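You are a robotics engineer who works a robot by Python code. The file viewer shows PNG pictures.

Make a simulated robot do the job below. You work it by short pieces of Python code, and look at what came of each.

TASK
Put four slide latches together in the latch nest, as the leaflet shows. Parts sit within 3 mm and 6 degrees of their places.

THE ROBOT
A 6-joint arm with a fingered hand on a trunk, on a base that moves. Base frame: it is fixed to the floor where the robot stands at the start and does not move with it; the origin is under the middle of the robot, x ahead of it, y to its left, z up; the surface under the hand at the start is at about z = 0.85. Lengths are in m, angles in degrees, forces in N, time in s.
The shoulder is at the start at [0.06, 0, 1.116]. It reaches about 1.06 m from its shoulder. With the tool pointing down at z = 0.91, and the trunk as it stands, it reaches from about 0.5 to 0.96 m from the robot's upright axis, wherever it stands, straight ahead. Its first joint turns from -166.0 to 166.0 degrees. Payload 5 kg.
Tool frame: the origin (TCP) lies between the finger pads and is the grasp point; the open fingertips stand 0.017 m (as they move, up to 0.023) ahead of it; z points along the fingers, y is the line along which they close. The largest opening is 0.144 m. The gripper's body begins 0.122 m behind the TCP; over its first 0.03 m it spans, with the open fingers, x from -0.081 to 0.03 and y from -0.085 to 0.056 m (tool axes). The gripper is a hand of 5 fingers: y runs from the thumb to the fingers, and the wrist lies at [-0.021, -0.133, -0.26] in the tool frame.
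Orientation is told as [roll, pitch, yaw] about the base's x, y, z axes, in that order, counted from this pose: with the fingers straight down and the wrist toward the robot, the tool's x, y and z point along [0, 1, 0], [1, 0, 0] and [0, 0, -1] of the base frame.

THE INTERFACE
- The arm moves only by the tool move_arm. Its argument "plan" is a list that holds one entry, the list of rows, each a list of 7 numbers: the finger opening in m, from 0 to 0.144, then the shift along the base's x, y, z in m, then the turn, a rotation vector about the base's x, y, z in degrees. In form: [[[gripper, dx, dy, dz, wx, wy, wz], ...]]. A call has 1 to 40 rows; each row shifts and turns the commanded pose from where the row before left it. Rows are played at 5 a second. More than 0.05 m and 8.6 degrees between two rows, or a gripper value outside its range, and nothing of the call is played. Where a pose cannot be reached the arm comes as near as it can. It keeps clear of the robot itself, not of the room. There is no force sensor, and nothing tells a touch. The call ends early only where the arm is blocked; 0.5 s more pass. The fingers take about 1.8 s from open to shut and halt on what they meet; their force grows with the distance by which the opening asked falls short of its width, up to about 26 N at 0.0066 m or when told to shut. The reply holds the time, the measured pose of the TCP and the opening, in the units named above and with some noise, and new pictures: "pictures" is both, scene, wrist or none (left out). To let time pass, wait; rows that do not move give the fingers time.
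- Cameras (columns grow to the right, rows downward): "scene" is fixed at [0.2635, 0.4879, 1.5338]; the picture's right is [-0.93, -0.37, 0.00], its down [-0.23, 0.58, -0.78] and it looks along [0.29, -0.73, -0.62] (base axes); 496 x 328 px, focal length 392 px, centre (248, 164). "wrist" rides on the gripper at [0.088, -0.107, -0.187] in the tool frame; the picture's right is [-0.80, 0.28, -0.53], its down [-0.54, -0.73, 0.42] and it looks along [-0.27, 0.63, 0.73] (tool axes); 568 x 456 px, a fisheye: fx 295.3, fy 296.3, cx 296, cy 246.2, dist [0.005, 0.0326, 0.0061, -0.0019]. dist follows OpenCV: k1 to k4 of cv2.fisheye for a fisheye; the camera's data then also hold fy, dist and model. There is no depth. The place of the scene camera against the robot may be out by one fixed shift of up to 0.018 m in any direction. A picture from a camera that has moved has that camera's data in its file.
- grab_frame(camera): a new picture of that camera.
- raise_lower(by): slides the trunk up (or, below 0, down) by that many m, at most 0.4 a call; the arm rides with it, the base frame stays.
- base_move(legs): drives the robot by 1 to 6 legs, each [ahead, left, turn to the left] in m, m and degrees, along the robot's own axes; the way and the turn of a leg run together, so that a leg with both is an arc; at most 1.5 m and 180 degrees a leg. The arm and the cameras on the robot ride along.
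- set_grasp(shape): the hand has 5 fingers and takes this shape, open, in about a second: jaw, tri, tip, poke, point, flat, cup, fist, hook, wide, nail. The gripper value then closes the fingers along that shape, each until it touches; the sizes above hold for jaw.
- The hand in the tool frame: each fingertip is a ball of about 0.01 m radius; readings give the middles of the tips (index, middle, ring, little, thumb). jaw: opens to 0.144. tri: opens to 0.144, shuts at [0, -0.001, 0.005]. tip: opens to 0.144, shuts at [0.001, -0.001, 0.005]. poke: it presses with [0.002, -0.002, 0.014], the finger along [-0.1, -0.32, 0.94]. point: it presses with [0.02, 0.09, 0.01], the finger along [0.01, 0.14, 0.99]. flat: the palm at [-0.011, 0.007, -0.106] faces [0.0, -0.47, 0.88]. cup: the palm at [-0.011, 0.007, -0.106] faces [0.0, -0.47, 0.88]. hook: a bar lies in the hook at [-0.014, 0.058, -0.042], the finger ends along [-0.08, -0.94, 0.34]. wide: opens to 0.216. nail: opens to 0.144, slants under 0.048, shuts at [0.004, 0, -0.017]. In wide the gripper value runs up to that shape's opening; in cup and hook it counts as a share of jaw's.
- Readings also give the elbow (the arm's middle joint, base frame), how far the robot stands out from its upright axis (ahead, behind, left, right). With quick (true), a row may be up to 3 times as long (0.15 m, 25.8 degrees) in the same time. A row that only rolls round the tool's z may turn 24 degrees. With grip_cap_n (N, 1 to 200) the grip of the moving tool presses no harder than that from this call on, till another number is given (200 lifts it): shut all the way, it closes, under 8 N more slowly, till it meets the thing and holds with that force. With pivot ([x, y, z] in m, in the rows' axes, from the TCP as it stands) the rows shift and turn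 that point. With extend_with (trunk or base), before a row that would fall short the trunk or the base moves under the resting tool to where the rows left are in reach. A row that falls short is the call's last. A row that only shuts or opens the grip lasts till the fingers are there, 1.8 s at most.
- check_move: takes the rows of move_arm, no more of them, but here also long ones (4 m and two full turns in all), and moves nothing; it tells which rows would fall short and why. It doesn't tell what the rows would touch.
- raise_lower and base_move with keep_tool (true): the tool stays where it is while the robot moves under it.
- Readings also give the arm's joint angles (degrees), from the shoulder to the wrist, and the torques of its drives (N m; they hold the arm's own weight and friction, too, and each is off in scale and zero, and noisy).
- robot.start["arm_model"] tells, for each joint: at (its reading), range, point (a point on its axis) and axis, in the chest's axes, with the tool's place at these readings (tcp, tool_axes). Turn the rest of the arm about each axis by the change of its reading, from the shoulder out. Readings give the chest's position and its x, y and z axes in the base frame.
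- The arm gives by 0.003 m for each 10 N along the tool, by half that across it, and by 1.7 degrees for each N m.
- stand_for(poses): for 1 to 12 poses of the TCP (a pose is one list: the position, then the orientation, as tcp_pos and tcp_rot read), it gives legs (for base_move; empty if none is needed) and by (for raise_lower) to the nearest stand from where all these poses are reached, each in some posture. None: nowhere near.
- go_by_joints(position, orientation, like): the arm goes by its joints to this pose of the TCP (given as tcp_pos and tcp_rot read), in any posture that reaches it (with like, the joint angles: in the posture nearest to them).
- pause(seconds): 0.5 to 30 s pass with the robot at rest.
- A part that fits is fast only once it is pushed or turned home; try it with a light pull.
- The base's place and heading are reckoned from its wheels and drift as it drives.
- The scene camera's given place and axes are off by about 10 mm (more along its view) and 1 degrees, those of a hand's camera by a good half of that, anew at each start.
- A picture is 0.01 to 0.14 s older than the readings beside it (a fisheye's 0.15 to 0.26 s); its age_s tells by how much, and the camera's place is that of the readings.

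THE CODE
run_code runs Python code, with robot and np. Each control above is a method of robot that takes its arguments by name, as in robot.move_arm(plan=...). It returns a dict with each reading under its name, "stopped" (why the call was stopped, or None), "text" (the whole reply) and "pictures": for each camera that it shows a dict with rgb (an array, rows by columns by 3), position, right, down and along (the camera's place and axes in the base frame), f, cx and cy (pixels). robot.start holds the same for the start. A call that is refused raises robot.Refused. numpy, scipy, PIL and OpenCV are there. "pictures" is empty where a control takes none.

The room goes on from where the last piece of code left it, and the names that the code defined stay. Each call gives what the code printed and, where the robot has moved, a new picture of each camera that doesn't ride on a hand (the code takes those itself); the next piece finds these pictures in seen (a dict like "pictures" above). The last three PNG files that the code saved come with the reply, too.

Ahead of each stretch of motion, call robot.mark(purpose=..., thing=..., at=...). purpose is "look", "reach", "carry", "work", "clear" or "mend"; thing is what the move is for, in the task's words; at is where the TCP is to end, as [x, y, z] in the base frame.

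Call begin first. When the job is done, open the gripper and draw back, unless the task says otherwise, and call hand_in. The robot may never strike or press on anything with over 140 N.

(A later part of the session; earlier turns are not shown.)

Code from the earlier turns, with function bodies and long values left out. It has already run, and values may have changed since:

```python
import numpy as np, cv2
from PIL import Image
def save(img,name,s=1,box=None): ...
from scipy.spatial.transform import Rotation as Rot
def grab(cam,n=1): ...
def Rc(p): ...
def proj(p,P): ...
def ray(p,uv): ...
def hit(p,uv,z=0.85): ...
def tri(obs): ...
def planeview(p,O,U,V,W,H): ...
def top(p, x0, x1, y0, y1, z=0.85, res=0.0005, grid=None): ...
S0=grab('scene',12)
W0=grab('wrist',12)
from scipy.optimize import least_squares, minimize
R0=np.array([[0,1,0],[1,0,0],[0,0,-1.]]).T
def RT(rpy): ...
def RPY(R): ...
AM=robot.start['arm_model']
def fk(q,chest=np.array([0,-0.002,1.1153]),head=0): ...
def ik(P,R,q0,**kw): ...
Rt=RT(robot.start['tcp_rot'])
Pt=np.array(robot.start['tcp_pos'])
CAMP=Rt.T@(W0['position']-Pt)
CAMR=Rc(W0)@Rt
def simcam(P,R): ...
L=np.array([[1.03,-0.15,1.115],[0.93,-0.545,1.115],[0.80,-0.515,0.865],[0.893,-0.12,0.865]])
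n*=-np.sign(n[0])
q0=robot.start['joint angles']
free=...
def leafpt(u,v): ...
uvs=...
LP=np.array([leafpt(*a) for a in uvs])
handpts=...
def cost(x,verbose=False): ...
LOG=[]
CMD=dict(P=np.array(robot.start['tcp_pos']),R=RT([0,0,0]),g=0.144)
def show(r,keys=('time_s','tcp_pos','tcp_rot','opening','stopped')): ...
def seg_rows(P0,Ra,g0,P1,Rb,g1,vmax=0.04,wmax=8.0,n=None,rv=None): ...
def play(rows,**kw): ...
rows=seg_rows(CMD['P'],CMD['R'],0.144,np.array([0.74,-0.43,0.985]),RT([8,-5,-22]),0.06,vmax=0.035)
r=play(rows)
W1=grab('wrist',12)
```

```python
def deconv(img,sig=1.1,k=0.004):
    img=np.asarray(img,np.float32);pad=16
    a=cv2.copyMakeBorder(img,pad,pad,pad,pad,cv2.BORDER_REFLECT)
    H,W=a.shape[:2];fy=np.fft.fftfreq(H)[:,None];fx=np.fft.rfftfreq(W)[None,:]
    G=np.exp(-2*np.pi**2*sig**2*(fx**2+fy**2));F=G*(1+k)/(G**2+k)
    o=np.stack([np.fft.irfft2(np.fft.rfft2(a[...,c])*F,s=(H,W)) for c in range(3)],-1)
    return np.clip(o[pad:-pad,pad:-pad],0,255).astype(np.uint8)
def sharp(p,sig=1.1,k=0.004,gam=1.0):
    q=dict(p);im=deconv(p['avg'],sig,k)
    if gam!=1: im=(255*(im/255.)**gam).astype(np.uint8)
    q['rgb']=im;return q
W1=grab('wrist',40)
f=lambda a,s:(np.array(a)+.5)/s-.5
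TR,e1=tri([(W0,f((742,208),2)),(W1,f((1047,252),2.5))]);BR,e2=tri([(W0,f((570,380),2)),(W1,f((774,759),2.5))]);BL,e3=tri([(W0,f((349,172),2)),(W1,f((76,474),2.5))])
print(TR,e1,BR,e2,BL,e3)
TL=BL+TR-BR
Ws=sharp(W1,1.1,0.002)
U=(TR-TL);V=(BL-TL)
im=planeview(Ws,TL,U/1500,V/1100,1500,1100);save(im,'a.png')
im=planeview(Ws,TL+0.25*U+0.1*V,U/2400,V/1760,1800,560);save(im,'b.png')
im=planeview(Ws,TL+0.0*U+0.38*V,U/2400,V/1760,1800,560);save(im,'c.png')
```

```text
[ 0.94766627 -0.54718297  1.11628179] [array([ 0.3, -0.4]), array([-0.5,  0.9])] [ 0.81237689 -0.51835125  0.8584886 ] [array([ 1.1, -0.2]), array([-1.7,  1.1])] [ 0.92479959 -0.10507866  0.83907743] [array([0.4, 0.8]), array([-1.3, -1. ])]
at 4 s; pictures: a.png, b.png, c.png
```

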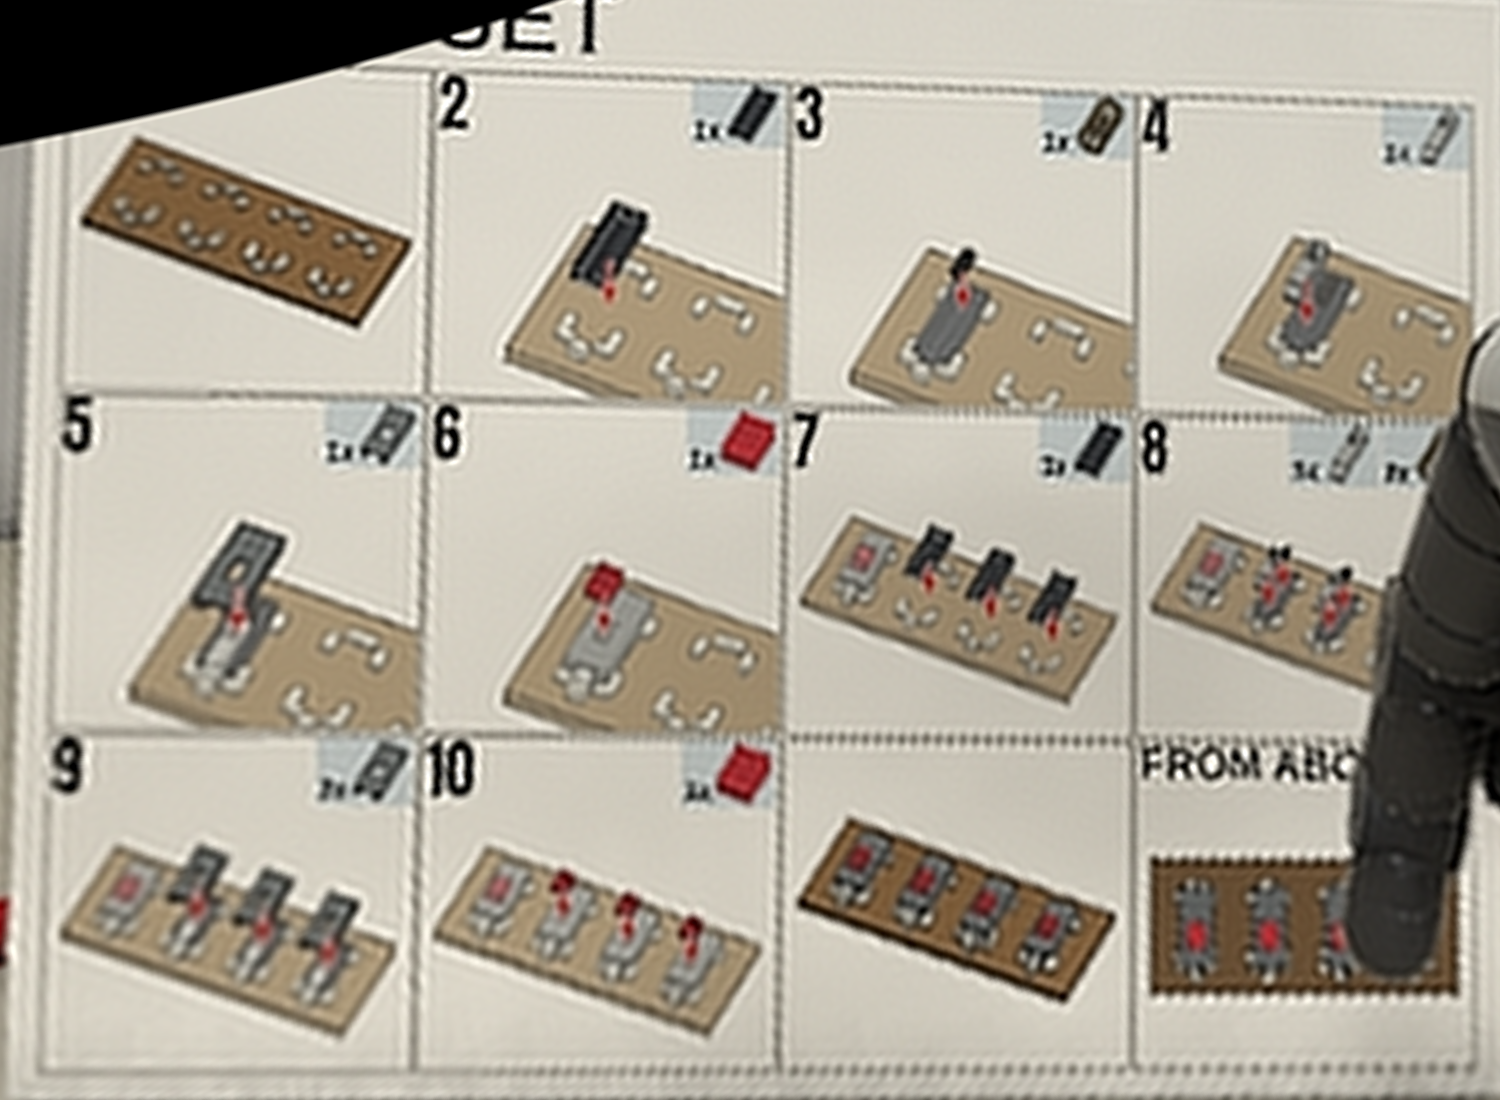

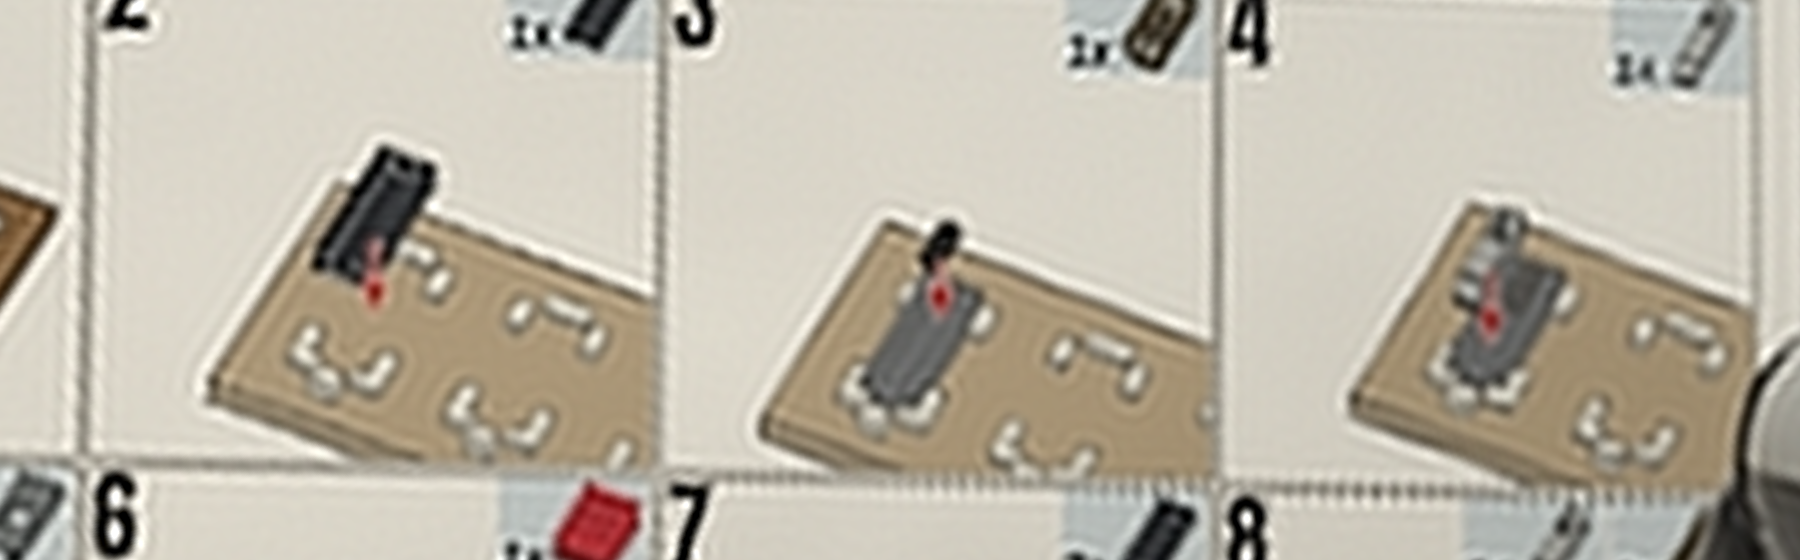

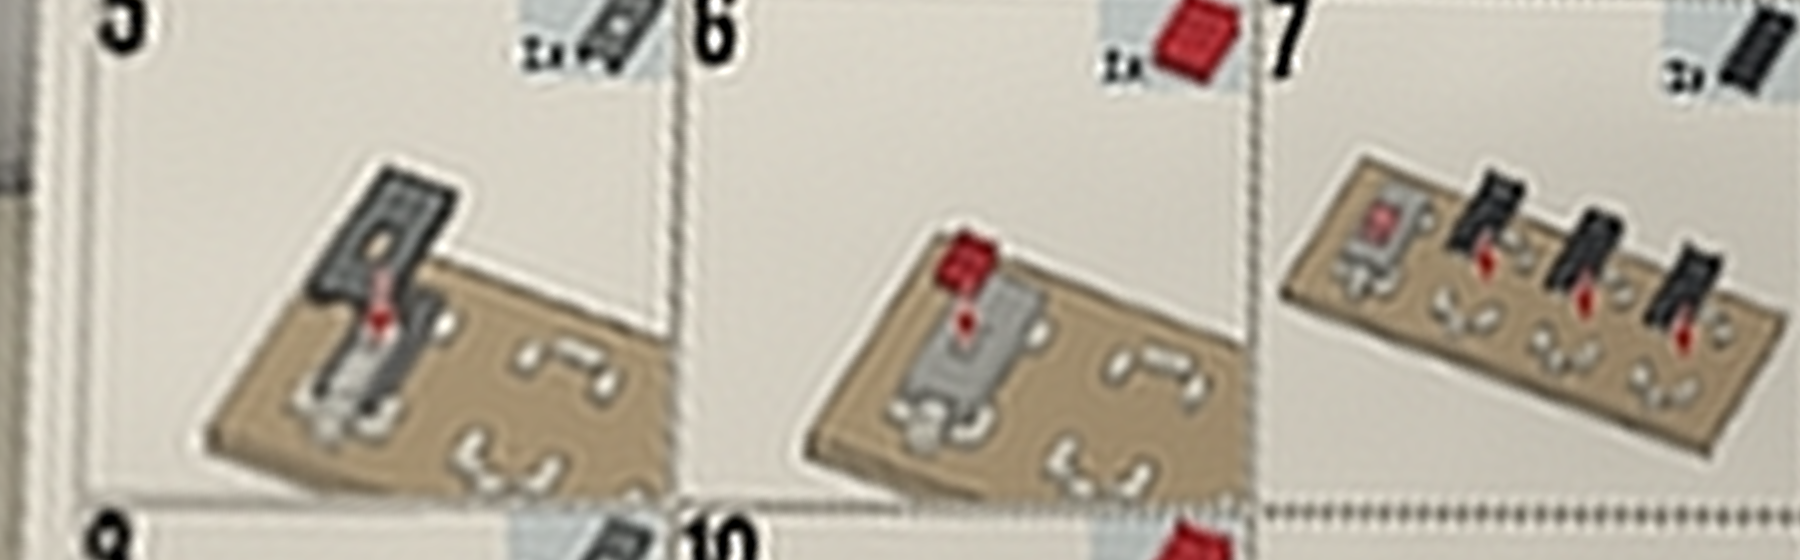

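```python
Wg=sharp(W1,1.1,0.002,0.6)
save(Wg['rgb'],'a.png',9,(205,345,365,445))
save(Ws['rgb'],'b.png',9,(0,315,140,445))
Wg0=sharp(grab('wrist',1),1.1,0.01,0.6)
W0s=sharp(W0,1.1,0.003,0.7)
save(W0s['rgb'],'c.png',4,(0,20,360,390))
```

```text
at 4 s; pictures: a.png, b.png, c.png
```

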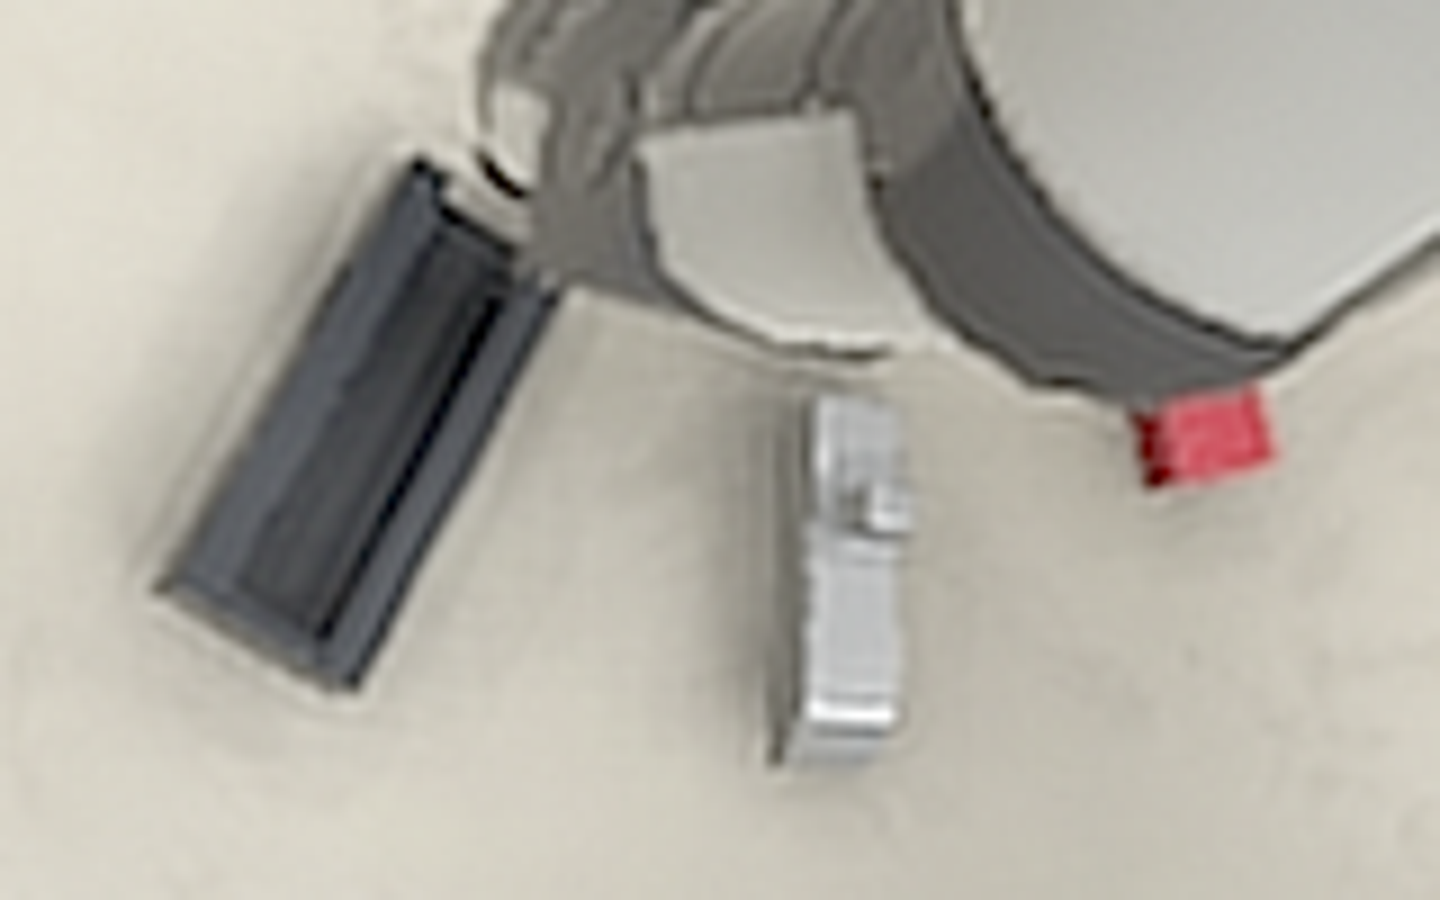

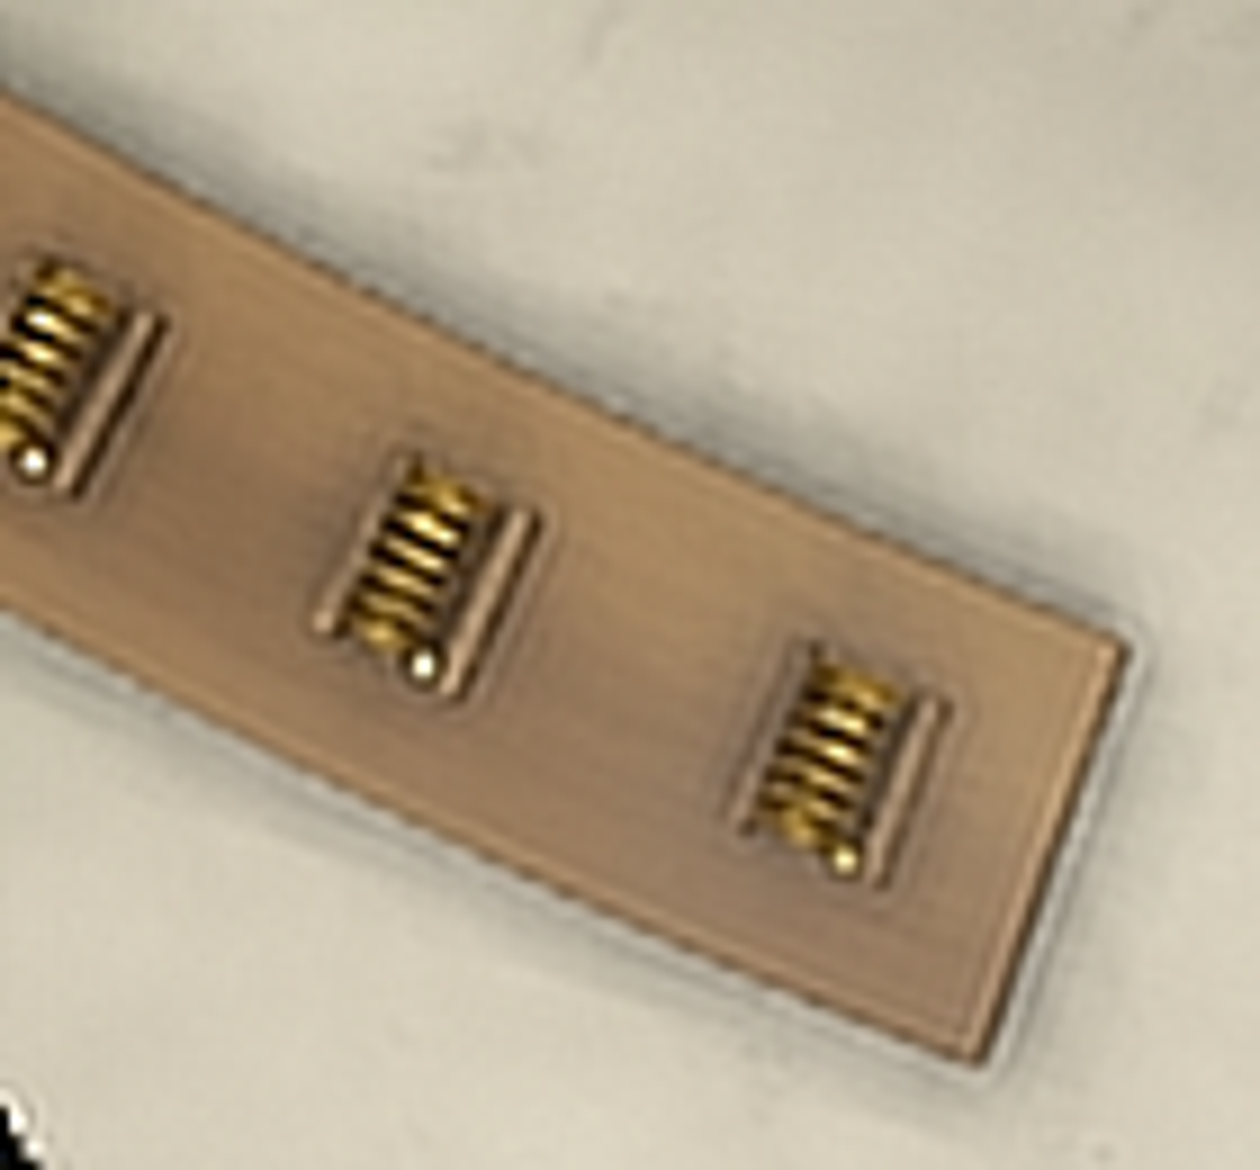

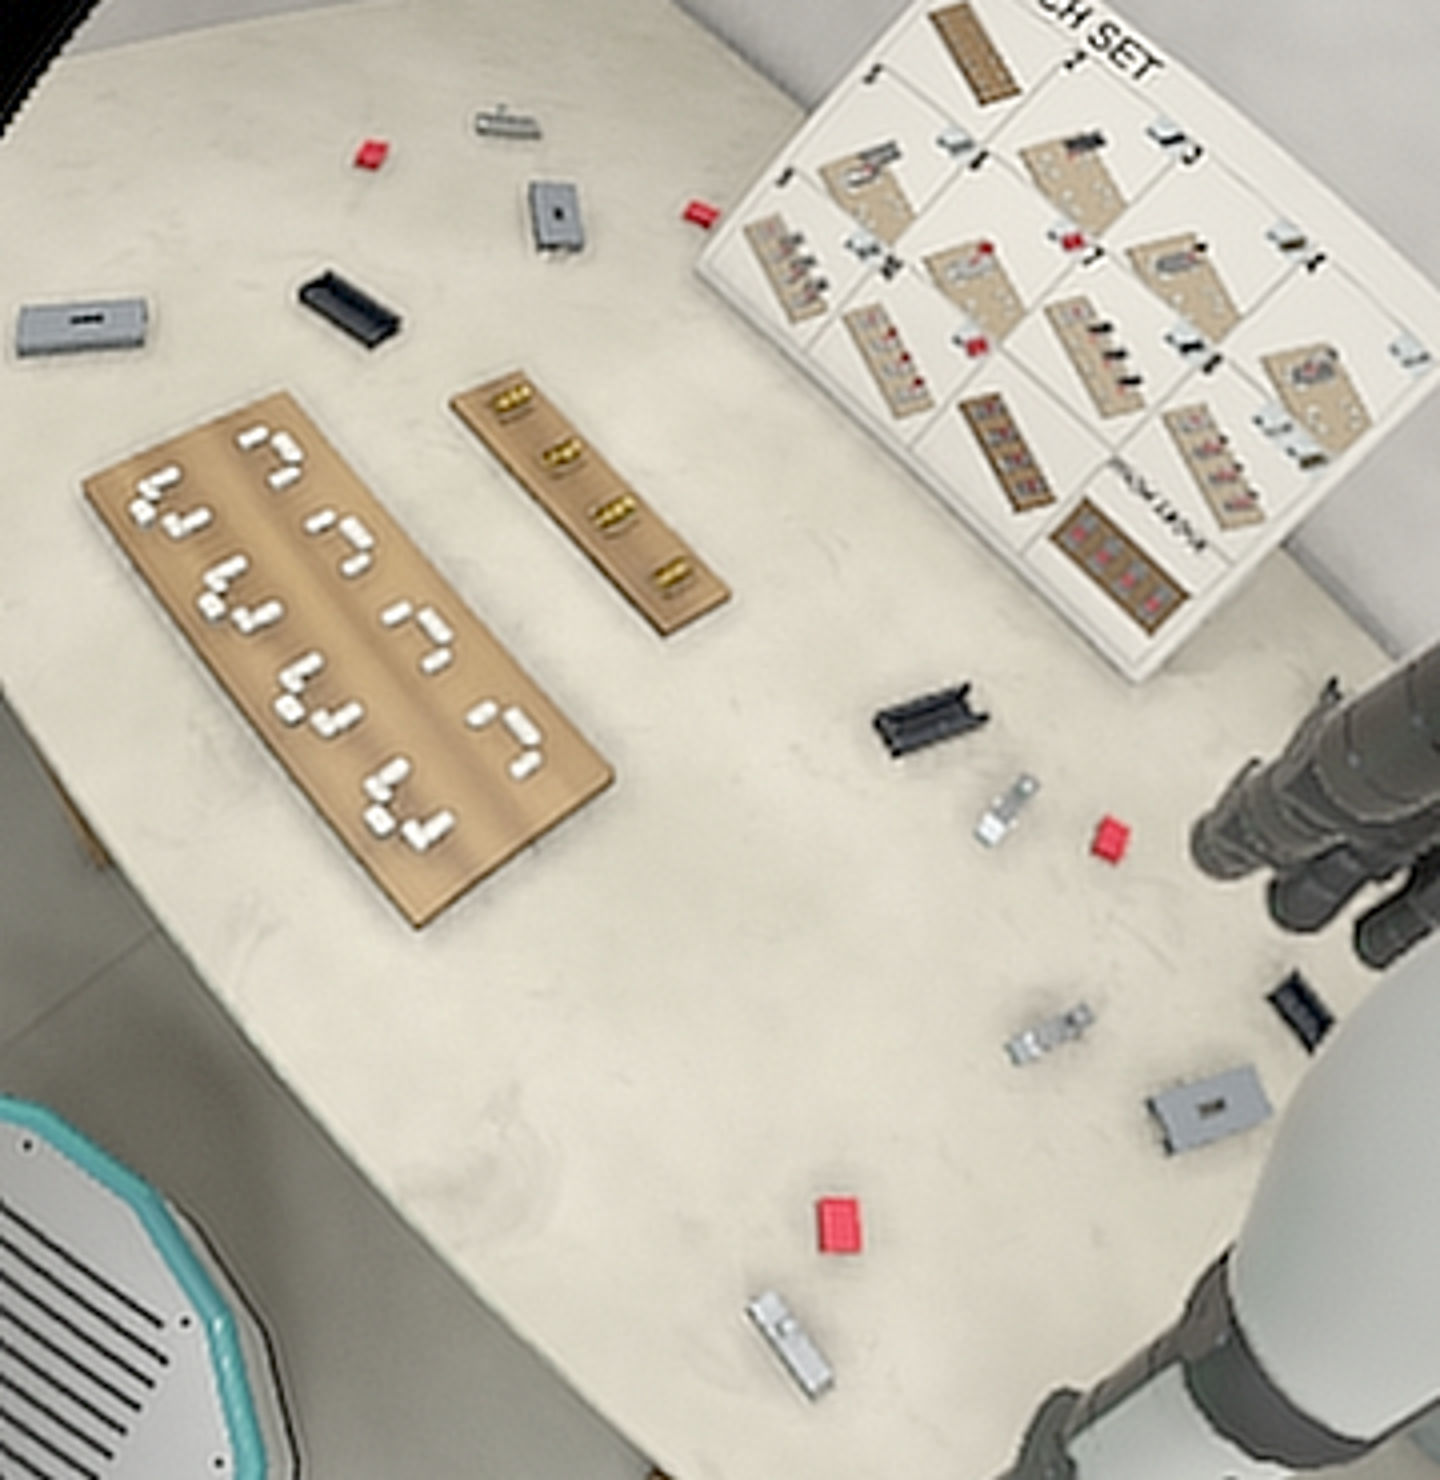

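```python
def grab(cam,n=1):
    ims=[];ps=[]
    for i in range(n):
        r=robot.grab_frame(camera=cam);p=r['pictures'][cam]; ims.append(p['rgb'].astype(np.float32));ps.append(p)
    p=dict(p); p['avg']=np.mean(ims,0);p['rgb']=np.clip(p['avg']+.5,0,255).astype(np.uint8)
    p['pos_all']=np.array([q['position'] for q in ps]);p['position']=p['pos_all'].mean(0)
    rr=Rot.from_matrix([Rc(q) for q in ps]);M=rr.mean().as_matrix();p['right'],p['down'],p['along']=M
    p['rot_sd']=(rr*rr.mean().inv()).as_rotvec(degrees=True).std(0)
    return p
r=robot.grab_frame(camera='wrist');print(r['text'],r['taken'])
Wa=grab('wrist',30);print(Wa['position'],Wa['pos_all'].std(0),Wa['rot_sd']);print(Wa['pos_all'][:6])
R=RT(LOG[-1]['tcp_rot']);print(R.T@(Wa['position']-np.array(LOG[-1]['tcp_pos'])),Rc(Wa)@R)
print(fk(LOG[-1]['joint angles'],np.array(LOG[-1]['chest position']))[0])
S1=grab('scene',30)
save(S1['rgb'],'a.png',7,(190,65,360,145))
save(S1['rgb'],'b.png',7,(35,140,305,290))
```

```text
taken 
[ 0.6517 -0.3292  1.1729] [3.33066907e-16 1.11022302e-16 8.88178420e-16] [2.36658272e-30 4.73316543e-30 1.89326617e-29]
[[ 0.6517 -0.3292  1.1729]
 [ 0.6517 -0.3292  1.1729]
 [ 0.6517 -0.3292  1.1729]
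 [ 0.6517 -0.3292  1.1729]
 [ 0.6517 -0.3292  1.1729]
 [ 0.6517 -0.3292  1.1729]]
[ 0.08620752 -0.10556353 -0.18864457] [[-0.79559579  0.28379193 -0.53524711]
 [-0.54314736 -0.72548794  0.42267978]
 [-0.26836221  0.62700031  0.73133599]]
[ 0.74192532 -0.42909543  0.98736203]
at 4 s; pictures: a.png, b.png
```

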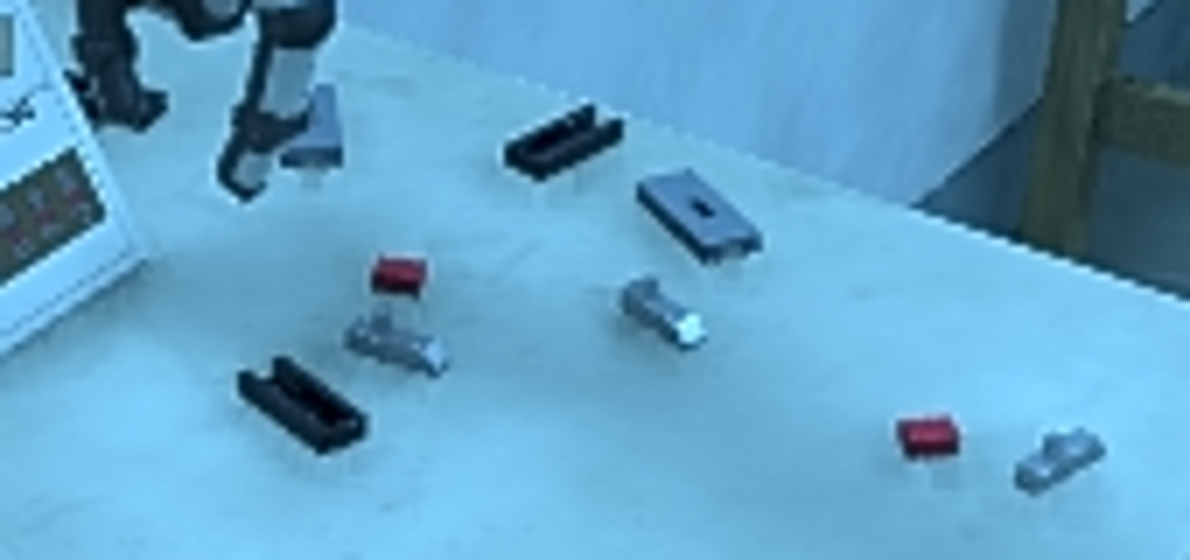

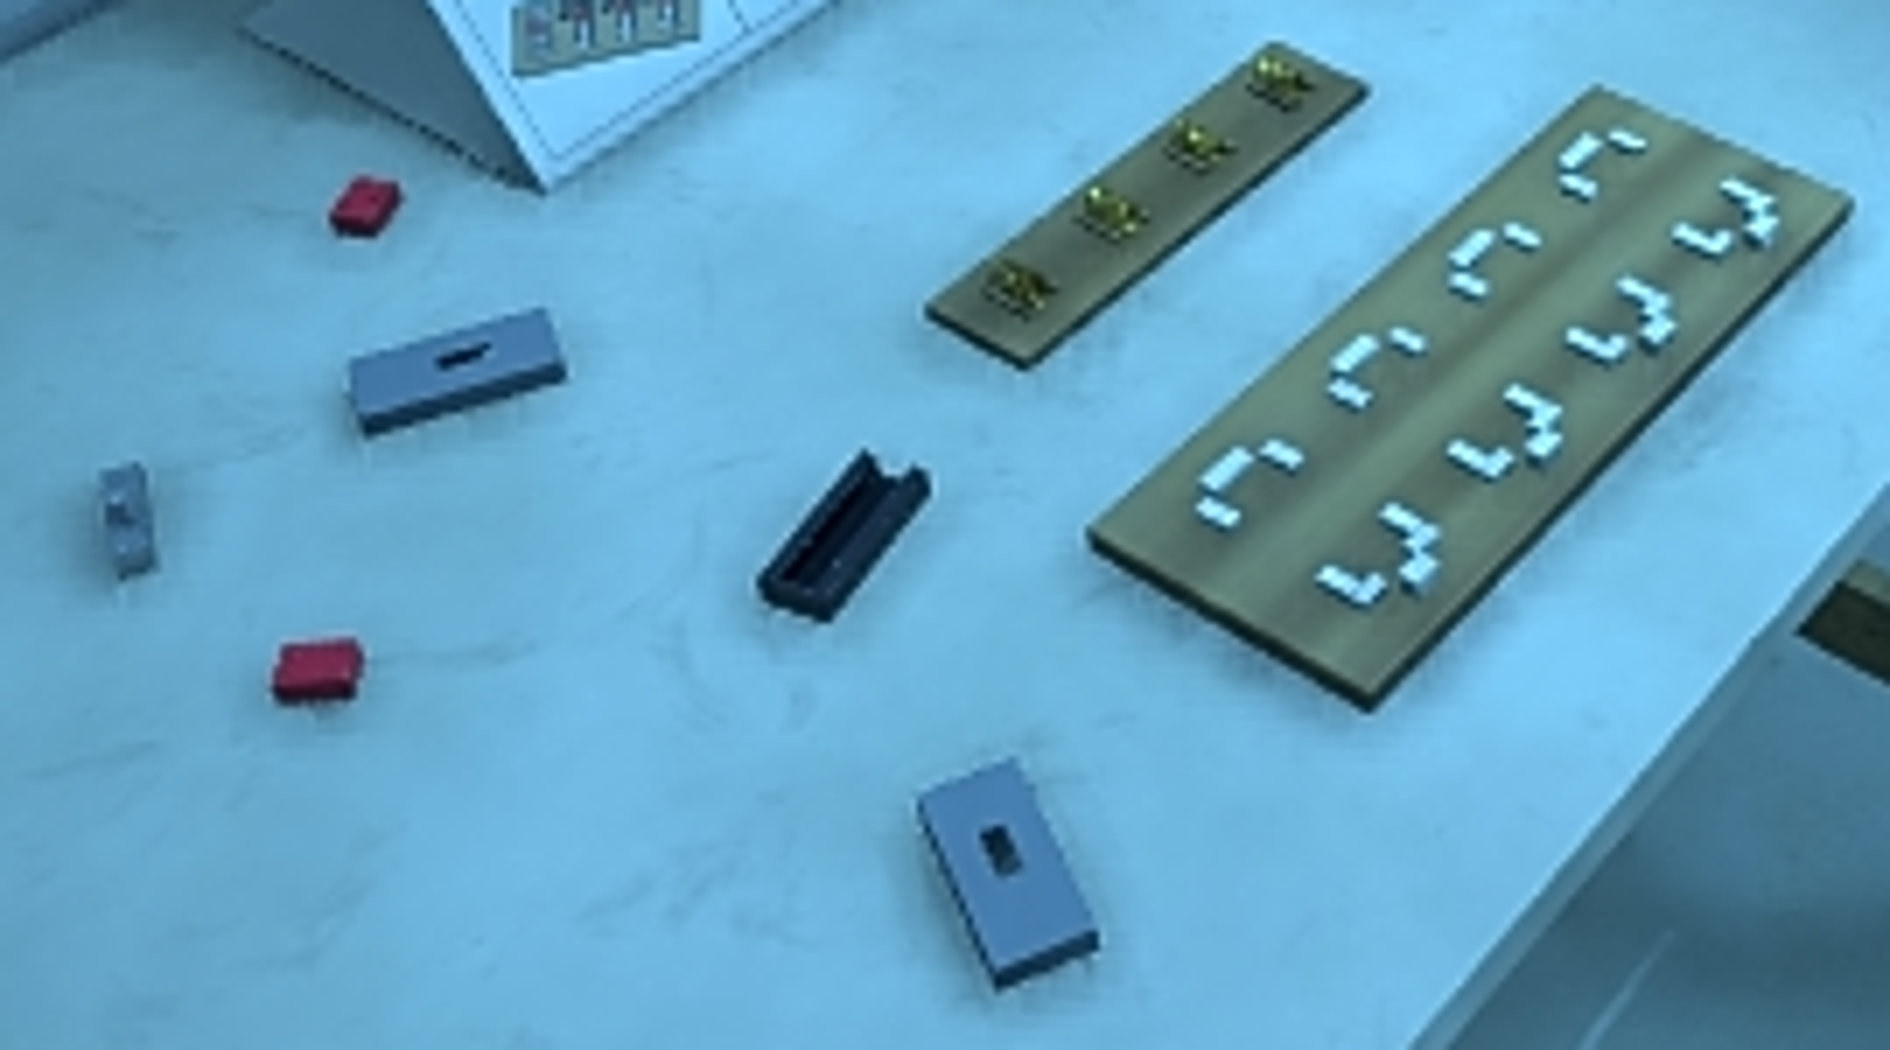

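```python
W1=Wa if False else W1
print(W1['position'])
g4=lambda a:(np.array(a)+.5)/4-.5+np.array([0,20])
g25=lambda a:(np.array(a)+.5)/2.5-.5
g3=lambda a:(np.array(a)+.5)/3-.5
for nm,a,b in [('rackFR',(731,594),(313,966)),('rackNR',(666,636),(273,1081)),('spr4',(673,573),(232,998)),('spr3',(615,512),(118,945))]:
    print(nm,tri([(W0,g4(a)),(W1,g25(b))]))
def scan(P,chest=np.array([0,-0.002,1.1153]),head=0,q=None):
    az=np.degrees(np.arctan2(P[1]-chest[1],P[0]-chest[0]))
    q00,e=ik(np.array(P),RT([0,0,az]),[-az+head,45,0,70,0,40,-30],chest=chest,head=head);out={}
    for sg in(1,-1):
        q=q00.copy()
        for d in range(0,200,15):
            q,e=ik(np.array(P),RT([0,0,az+sg*d]),q,chest=chest,head=head)
            out[round(az+sg*d)]=(np.round(q[[0,1,3,4,5,6]]).astype(int).tolist(),round(e,3))
            if e>0.002:break
    return dict(sorted(out.items()))
for P in [(0.56,-0.05,0.88),(0.5,-0.26,0.88),(0.69,-0.43,0.87)]:
    print(P)
    for k,v in scan(P).items(): print('  ',k,v)
```

```text
[ 0.6517 -0.3292  1.1729]
rackFR (array([ 0.6932983 , -0.29807436,  0.84517425]), [array([1.5, 0.8]), array([-3.5,  0.3])])
rackNR (array([ 0.64555373, -0.28660019,  0.84423624]), [array([1.1, 0.7]), array([-2.8,  0.2])])
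spr4 (array([ 0.67536972, -0.26816913,  0.85313025]), [array([1.3, 0.9]), array([-3.3,  0. ])])
spr3 (array([ 0.68857292, -0.21841355,  0.85124434]), [array([1.1, 1. ]), array([-3.3, -0.4])])
(0.56, -0.05, 0.88)
   -200 ([7, 45, 80, -29, 112, 154], np.float64(0.0))
   -185 ([4, 45, 80, -36, 113, 144], np.float64(0.0))
   -170 ([0, 43, 82, -42, 111, 135], np.float64(0.0))
   -155 ([-3, 41, 86, -47, 106, 128], np.float64(0.0))
   -140 ([-5, 38, 91, -51, 100, 123], np.float64(0.0))
   -125 ([-7, 34, 97, -54, 91, 118], np.float64(0.0))
   -110 ([-9, 30, 104, -58, 82, 115], np.float64(0.0))
   -95 ([-10, 26, 111, -62, 72, 112], np.float64(0.0))
   -80 ([-10, 22, 118, -66, 61, 109], np.float64(0.0))
   -65 ([-8, 18, 124, -71, 49, 107], np.float64(0.0))
   -50 ([-6, 14, 129, -78, 37, 105], np.float64(0.0))
   -35 ([-1, 12, 133, -86, 25, 104], np.float64(0.0))
   -20 ([4, 11, 135, -101, 11, 108], np.float64(0.0))
   -5 ([9, 11, 135, -47, -4, 46], np.float64(0.0))
   10 ([14, 13, 132, -89, -17, 78], np.float64(0.0))
   25 ([18, 15, 128, -99, -29, 79], np.float64(0.0))
   40 ([20, 19, 122, -106, -42, 78], np.float64(0.0))
   55 ([21, 23, 116, -111, -53, 76], np.float64(0.0))
   70 ([21, 28, 109, -115, -65, 74], np.float64(0.0))
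   85 ([20, 32, 102, -118, -75, 72], np.float64(0.0))
   100 ([18, 36, 96, -121, -85, 69], np.float64(0.0))
   115 ([16, 39, 90, -124, -94, 65], np.float64(0.0))
   130 ([13, 42, 85, -127, -102, 61], np.float64(0.0))
   145 ([10, 44, 81, -130, -108, 55], np.float64(0.0))
   160 ([7, 45, 80, -135, -112, 47], np.float64(0.0))
   175 ([4, 45, 80, -142, -113, 38], np.float64(0.0))
   190 ([0, 43, 82, -150, -111, 27], np.float64(0.0))
(0.5, -0.26, 0.88)
   -132 ([15, 30, 107, 164, -78, -19], np.float64(0.01))
   -117 ([15, 26, 111, 157, -70, -31], np.float64(0.0))
   -102 ([16, 22, 118, 145, -59, -40], np.float64(0.0))
   -87 ([17, 18, 124, 133, -48, -50], np.float64(0.0))
   -72 ([20, 15, 129, 120, -35, -58], np.float64(0.0))
   -57 ([24, 13, 132, 104, -22, -66], np.float64(0.0))
   -42 ([30, 12, 134, 82, -9, -67], np.float64(0.0))
   -27 ([35, 12, 133, 109, 6, -117], np.float64(0.0))
   -12 ([39, 14, 130, 78, 19, -109], np.float64(0.0))
   3 ([43, 17, 126, 63, 31, -116], np.float64(0.0))
   18 ([45, 21, 120, 50, 44, -124], np.float64(0.0))
   33 ([46, 25, 113, 38, 55, -132], np.float64(0.0))
   48 ([45, 29, 106, 28, 67, -142], np.float64(0.0))
   63 ([44, 33, 99, 17, 78, -151], np.float64(0.0))
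   78 ([42, 37, 93, 7, 88, -162], np.float64(0.0))
   93 ([40, 41, 87, -3, 96, -172], np.float64(0.003))
(0.69, -0.43, 0.87)
   -137 ([24, 83, 12, -76, 121, 70], np.float64(0.008))
   -122 ([24, 68, 38, -67, 98, 76], np.float64(0.0))
   -107 ([24, 59, 56, -63, 78, 78], np.float64(0.0))
   -92 ([26, 53, 67, -60, 62, 75], np.float64(0.0))
   -77 ([28, 48, 75, -57, 46, 68], np.float64(0.0))
   -62 ([30, 45, 80, -50, 33, 56], np.float64(0.0))
   -47 ([33, 44, 82, -31, 22, 29], np.float64(0.0))
   -32 ([37, 45, 82, 5, 20, -19], np.float64(0.0))
   -17 ([40, 47, 78, 27, 29, -57], np.float64(0.0))
   -2 ([42, 50, 71, 31, 42, -80], np.float64(0.0))
   13 ([44, 56, 61, 27, 57, -96], np.float64(0.0))
   28 ([44, 63, 47, 19, 74, -110], np.float64(0.0))
   43 ([44, 79, 19, 7, 99, -123], np.float64(0.0))
   58 ([44, 82, 12, 1, 109, -138], np.float64(0.019))
at 4 s; pictures: none, as the robot has not moved
```

```python
CP0=np.array([0.088,-0.107,-0.187])
u_,s_,vt_=np.linalg.svd((CAMR+Rc(Wa)@RT(LOG[-1]['tcp_rot']))/2);CAMR=u_@vt_
def adj(p,d):
    # d: shift (m) and turn (rad) in the camera's own axes
    q=dict(p);M=Rc(p);q['position']=p['position']+M.T@d[:3]
    q['right'],q['down'],q['along']=Rot.from_rotvec(d[3:6]).as_matrix()@M;return q
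g7=lambda a:(np.array(a)+.5)/7-.5+np.array([35,140])
g7a=lambda a:(np.array(a)+.5)/7-.5+np.array([190,65])
g9=lambda a:(np.array(a)+.5)/9-.5+np.array([0,315])
g9a=lambda a:(np.array(a)+.5)/9-.5+np.array([205,345])
g2=lambda a:(np.array(a)+.5)/2-.5
obs={ # name:(dz or None,{view:uv})
'nFL':(0.010,{'W0':g4((286,390)),'S':g7((1087,530))}),
'nNL':(0.010,{'W0':g4((81,482)),'S':g7((1370,697))}),
'nNR':(0.010,{'W0':g4((419,925)),'S':g7((1855,200))}),
'nFR':(0.010,{'W0':g4((614,775)),'S':g7((1596,84))}),
'rFL':(0.006,{'W0':g4((521,371)),'S':g7((925,308))}),
'rNL':(0.006,{'W0':g4((449,399)),'S':g7((1025,360))}),
'rNR':(0.006,{'W0':g4((666,633)),'S':g7((1370,85)),'W1':g9((978,1060))}),
'rFR':(0.006,{'W0':g4((731,594)),'S':g7((1275,40)),'W1':g9((1125,645))}),
'lBL':(0.002,{'W0':g4((697,268)),'S':g7((546,190)),'W1':g25((76,474))}),
'lBR':(0.002,{'W0':g4((1138,680)),'S':g7a((150,255)),'W1':g25((774,759))}),
'lTR':(None,{'W0':g2((742,208)),'S':g3((508,44)),'W1':g25((1047,252))}),
'lTL':(None,{'W0':g2((498,2)),'S':g3((148,187))}),
'k4':(0.005,{'W0':g4((701,214)),'S':g7((365,206))}),
'k3':(0.005,{'W0':g4((371,155)),'S':g7((317,670))}),
'k2':(0.005,{'W0':g4((839,1225)),'S':g7a((928,437))}),
'k1':(0.005,{'W0':g4((1110,840)),'S':g7a((399,275))}),
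'tc':(0.0,{'W0':g2((498,897)),'S':g3((1149,351))}),
'h1':(0.016,{'W0':g4((873,718)),'S':g7a((325,430)),'W1':g9a((160,585))}),
}
names=list(obs);V0={'W0':W0,'W1':W1,'S':S0}
X0=[tri([(V0[k],v) for k,v in obs[n_][1].items()])[0] for n_ in names]
def res(x):
    V={'W0':adj(W0,x[:6]),'W1':adj(W1,x[:6]),'S':adj(S0,x[6:12])};zt=x[12];X=x[13:].reshape(-1,3);o=[]
    for n_,P in zip(names,X):
        for k,uv in obs[n_][1].items(): o+=list((proj(V[k],P)-uv)/0.5)
        if obs[n_][0] is not None:o.append((P[2]-zt-obs[n_][0])/0.002)
    return np.r_[o,x[:3]/0.004,x[3:6]/0.007,x[6:9]/0.015,x[9:12]/0.017,(zt-0.85)/0.01]
s=least_squares(res,np.r_[np.zeros(12),0.85,np.ravel(X0)],loss='soft_l1');x=s.x
print(np.round(x[:3]*1000,1),np.round(np.degrees(x[3:6]),2),np.round(x[6:9]*1000,1),np.round(np.degrees(x[9:12]),2),x[12],np.sqrt(np.mean(s.fun**2)))
for n_,P in zip(names,x[13:].reshape(-1,3)):print(n_,np.round(P,4))
HE=x[:6].copy();SC=x[6:12].copy();ZT=x[12]
Sx=adj(S0,SC);Sx['rgb']=(255*(S0['rgb']/255.)**0.7).astype(np.uint8)
save(top(Sx,0.3,1.05,-0.9,0.2,z=ZT+0.008,res=0.0007,grid=0.05),'a.png')
save(top(adj(Wg,HE),0.5,0.95,-0.85,-0.3,z=ZT+0.008,res=0.0005,grid=0.05),'b.png')
```

```text
[10.1  8.9 -1.2] [ 0.24 -0.11 -0.37] [-14.4   9.2   0. ] [ 0.66 -0.32  0.06] 0.8484169364359919 0.8121088163989701
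nFL [ 0.626  -0.0398  0.8578]
nNL [ 0.5111 -0.0095  0.8574]
nNR [ 0.436  -0.2998  0.8576]
nFR [ 0.5495 -0.328   0.8589]
rFL [ 0.7349 -0.1197  0.8536]
rNL [ 0.6867 -0.1073  0.8545]
rNR [ 0.6371 -0.2994  0.8548]
rFR [ 0.6837 -0.3118  0.8548]
lBL [ 0.9067 -0.127   0.8513]
lBR [ 0.8059 -0.5337  0.8546]
lTR [ 0.9475 -0.5664  1.115 ]
lTL [ 1.0513 -0.1629  1.1112]
k4 [ 0.9606 -0.0906  0.8539]
k3 [0.8254 0.0999 0.8534]
k2 [ 0.4245 -0.5188  0.8537]
k1 [ 0.6888 -0.5588  0.8544]
tc [ 0.2585 -0.6665  0.8464]
h1 [ 0.6661 -0.4111  0.8629]
at 4 s; pictures: a.png, b.png
```

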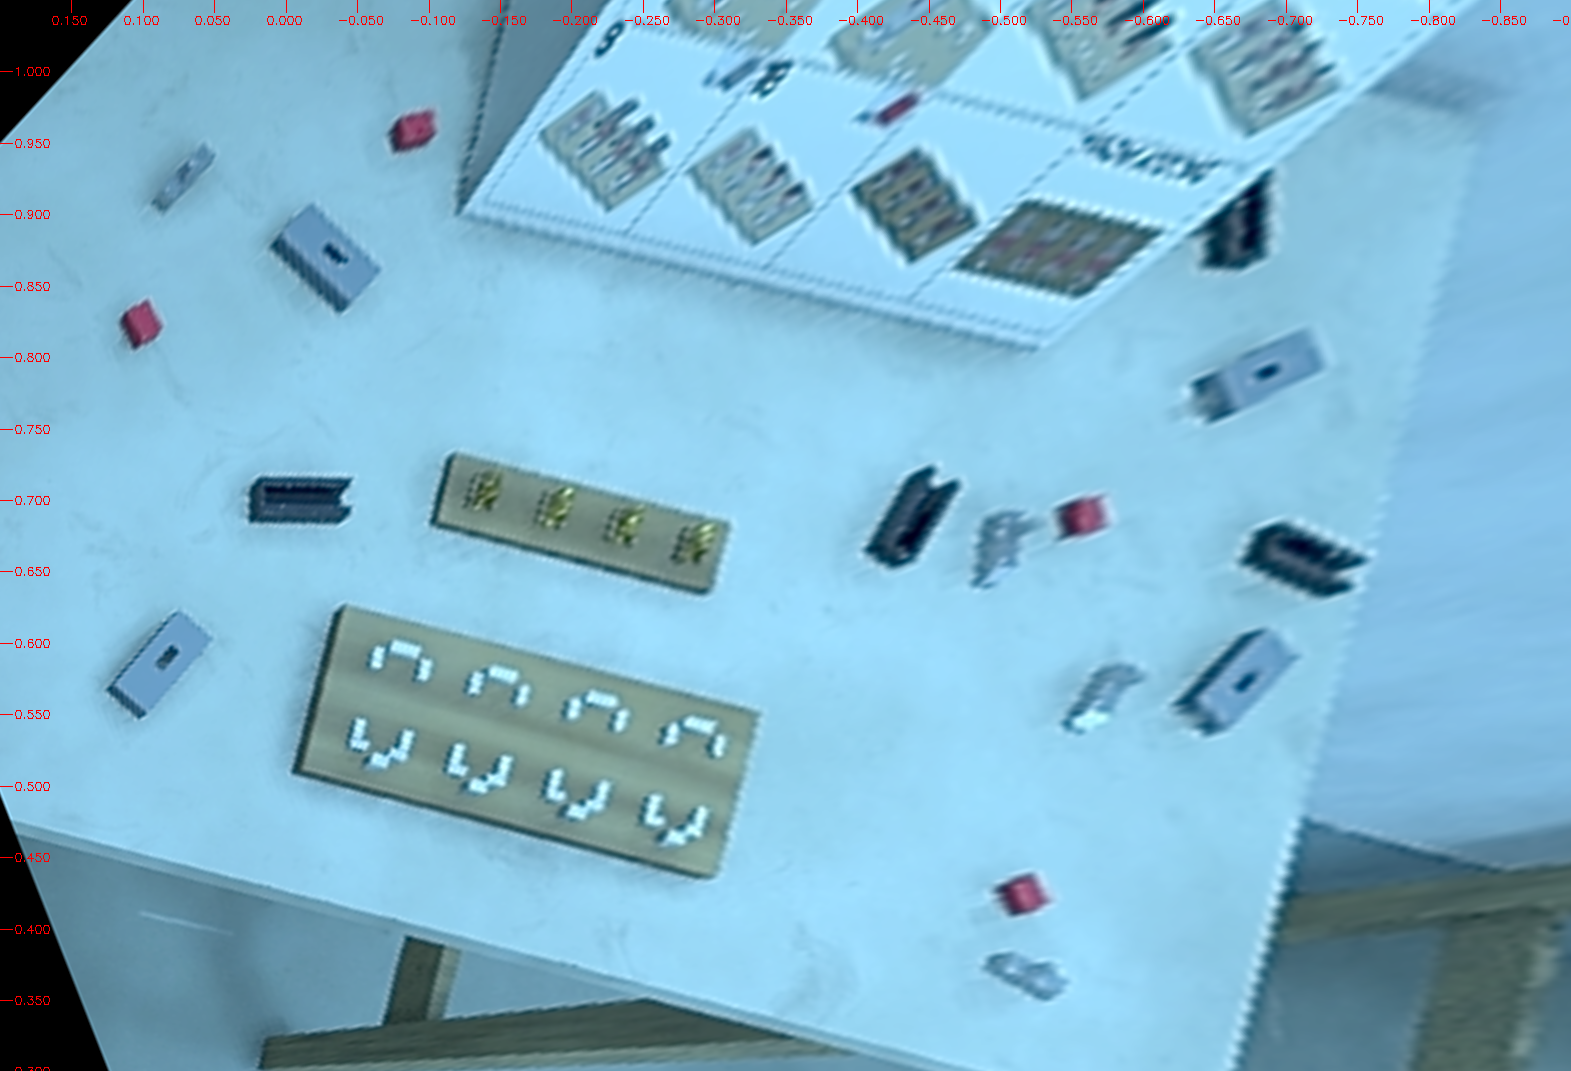

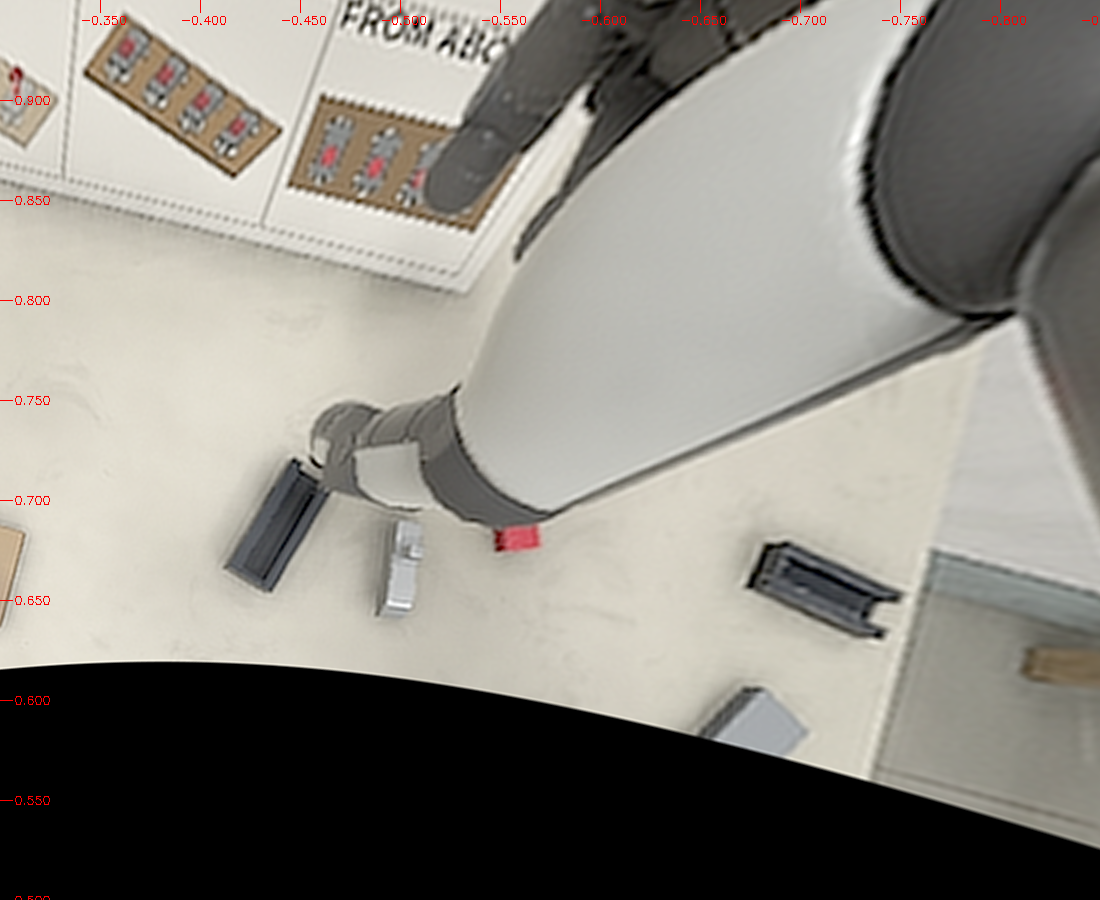

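```python
def toolpose(p):
    R=Rc(p).T@CAMR; return p['position']-R@CP0,R
print(toolpose(W0)[0],RPY(toolpose(W0)[1]),toolpose(W1)[0],RPY(toolpose(W1)[1]))
def tipsdraw(p,tips,he,s,box,rad=0.01):
    im=p['rgb'][box[1]:box[3],box[0]:box[2]];im=np.array(Image.fromarray(im).resize((im.shape[1]*s,im.shape[0]*s),Image.BICUBIC))
    P,R=toolpose(p)
    for h,col in he:
        c=adj(p,h)
        for t in tips:
            X=P+R@np.array(t);d=X-c['position'];d/=np.linalg.norm(d);a=np.cross(d,[0,0,1]);a/=np.linalg.norm(a);b=np.cross(d,a)
            an=np.linspace(0,2*np.pi,40)[:,None];uv=(proj(c,X+rad*(np.cos(an)*a+np.sin(an)*b))-box[:2]+.5)*s-.5
            cv2.polylines(im,[np.round(uv).astype(np.int32)],True,col,1)
    return im
hs=[(np.zeros(6),(0,0,255)),(HE,(255,0,0))]
save(tipsdraw(W0s,robot.start['fingertips'],hs,5,(220,180,400,440)),'a.png')
save(tipsdraw(Wg,LOG[-1]['fingertips'],hs,7,(230,220,380,400)),'b.png')
```

```text
[ 0.37785435 -0.51046385  1.1499486 ] [0.12328458 0.08514358 0.01816799] [ 0.74226814 -0.43184224  0.98465795] [  7.97802642  -4.5827935  -22.01601196]
at 4 s; pictures: a.png, b.png
```

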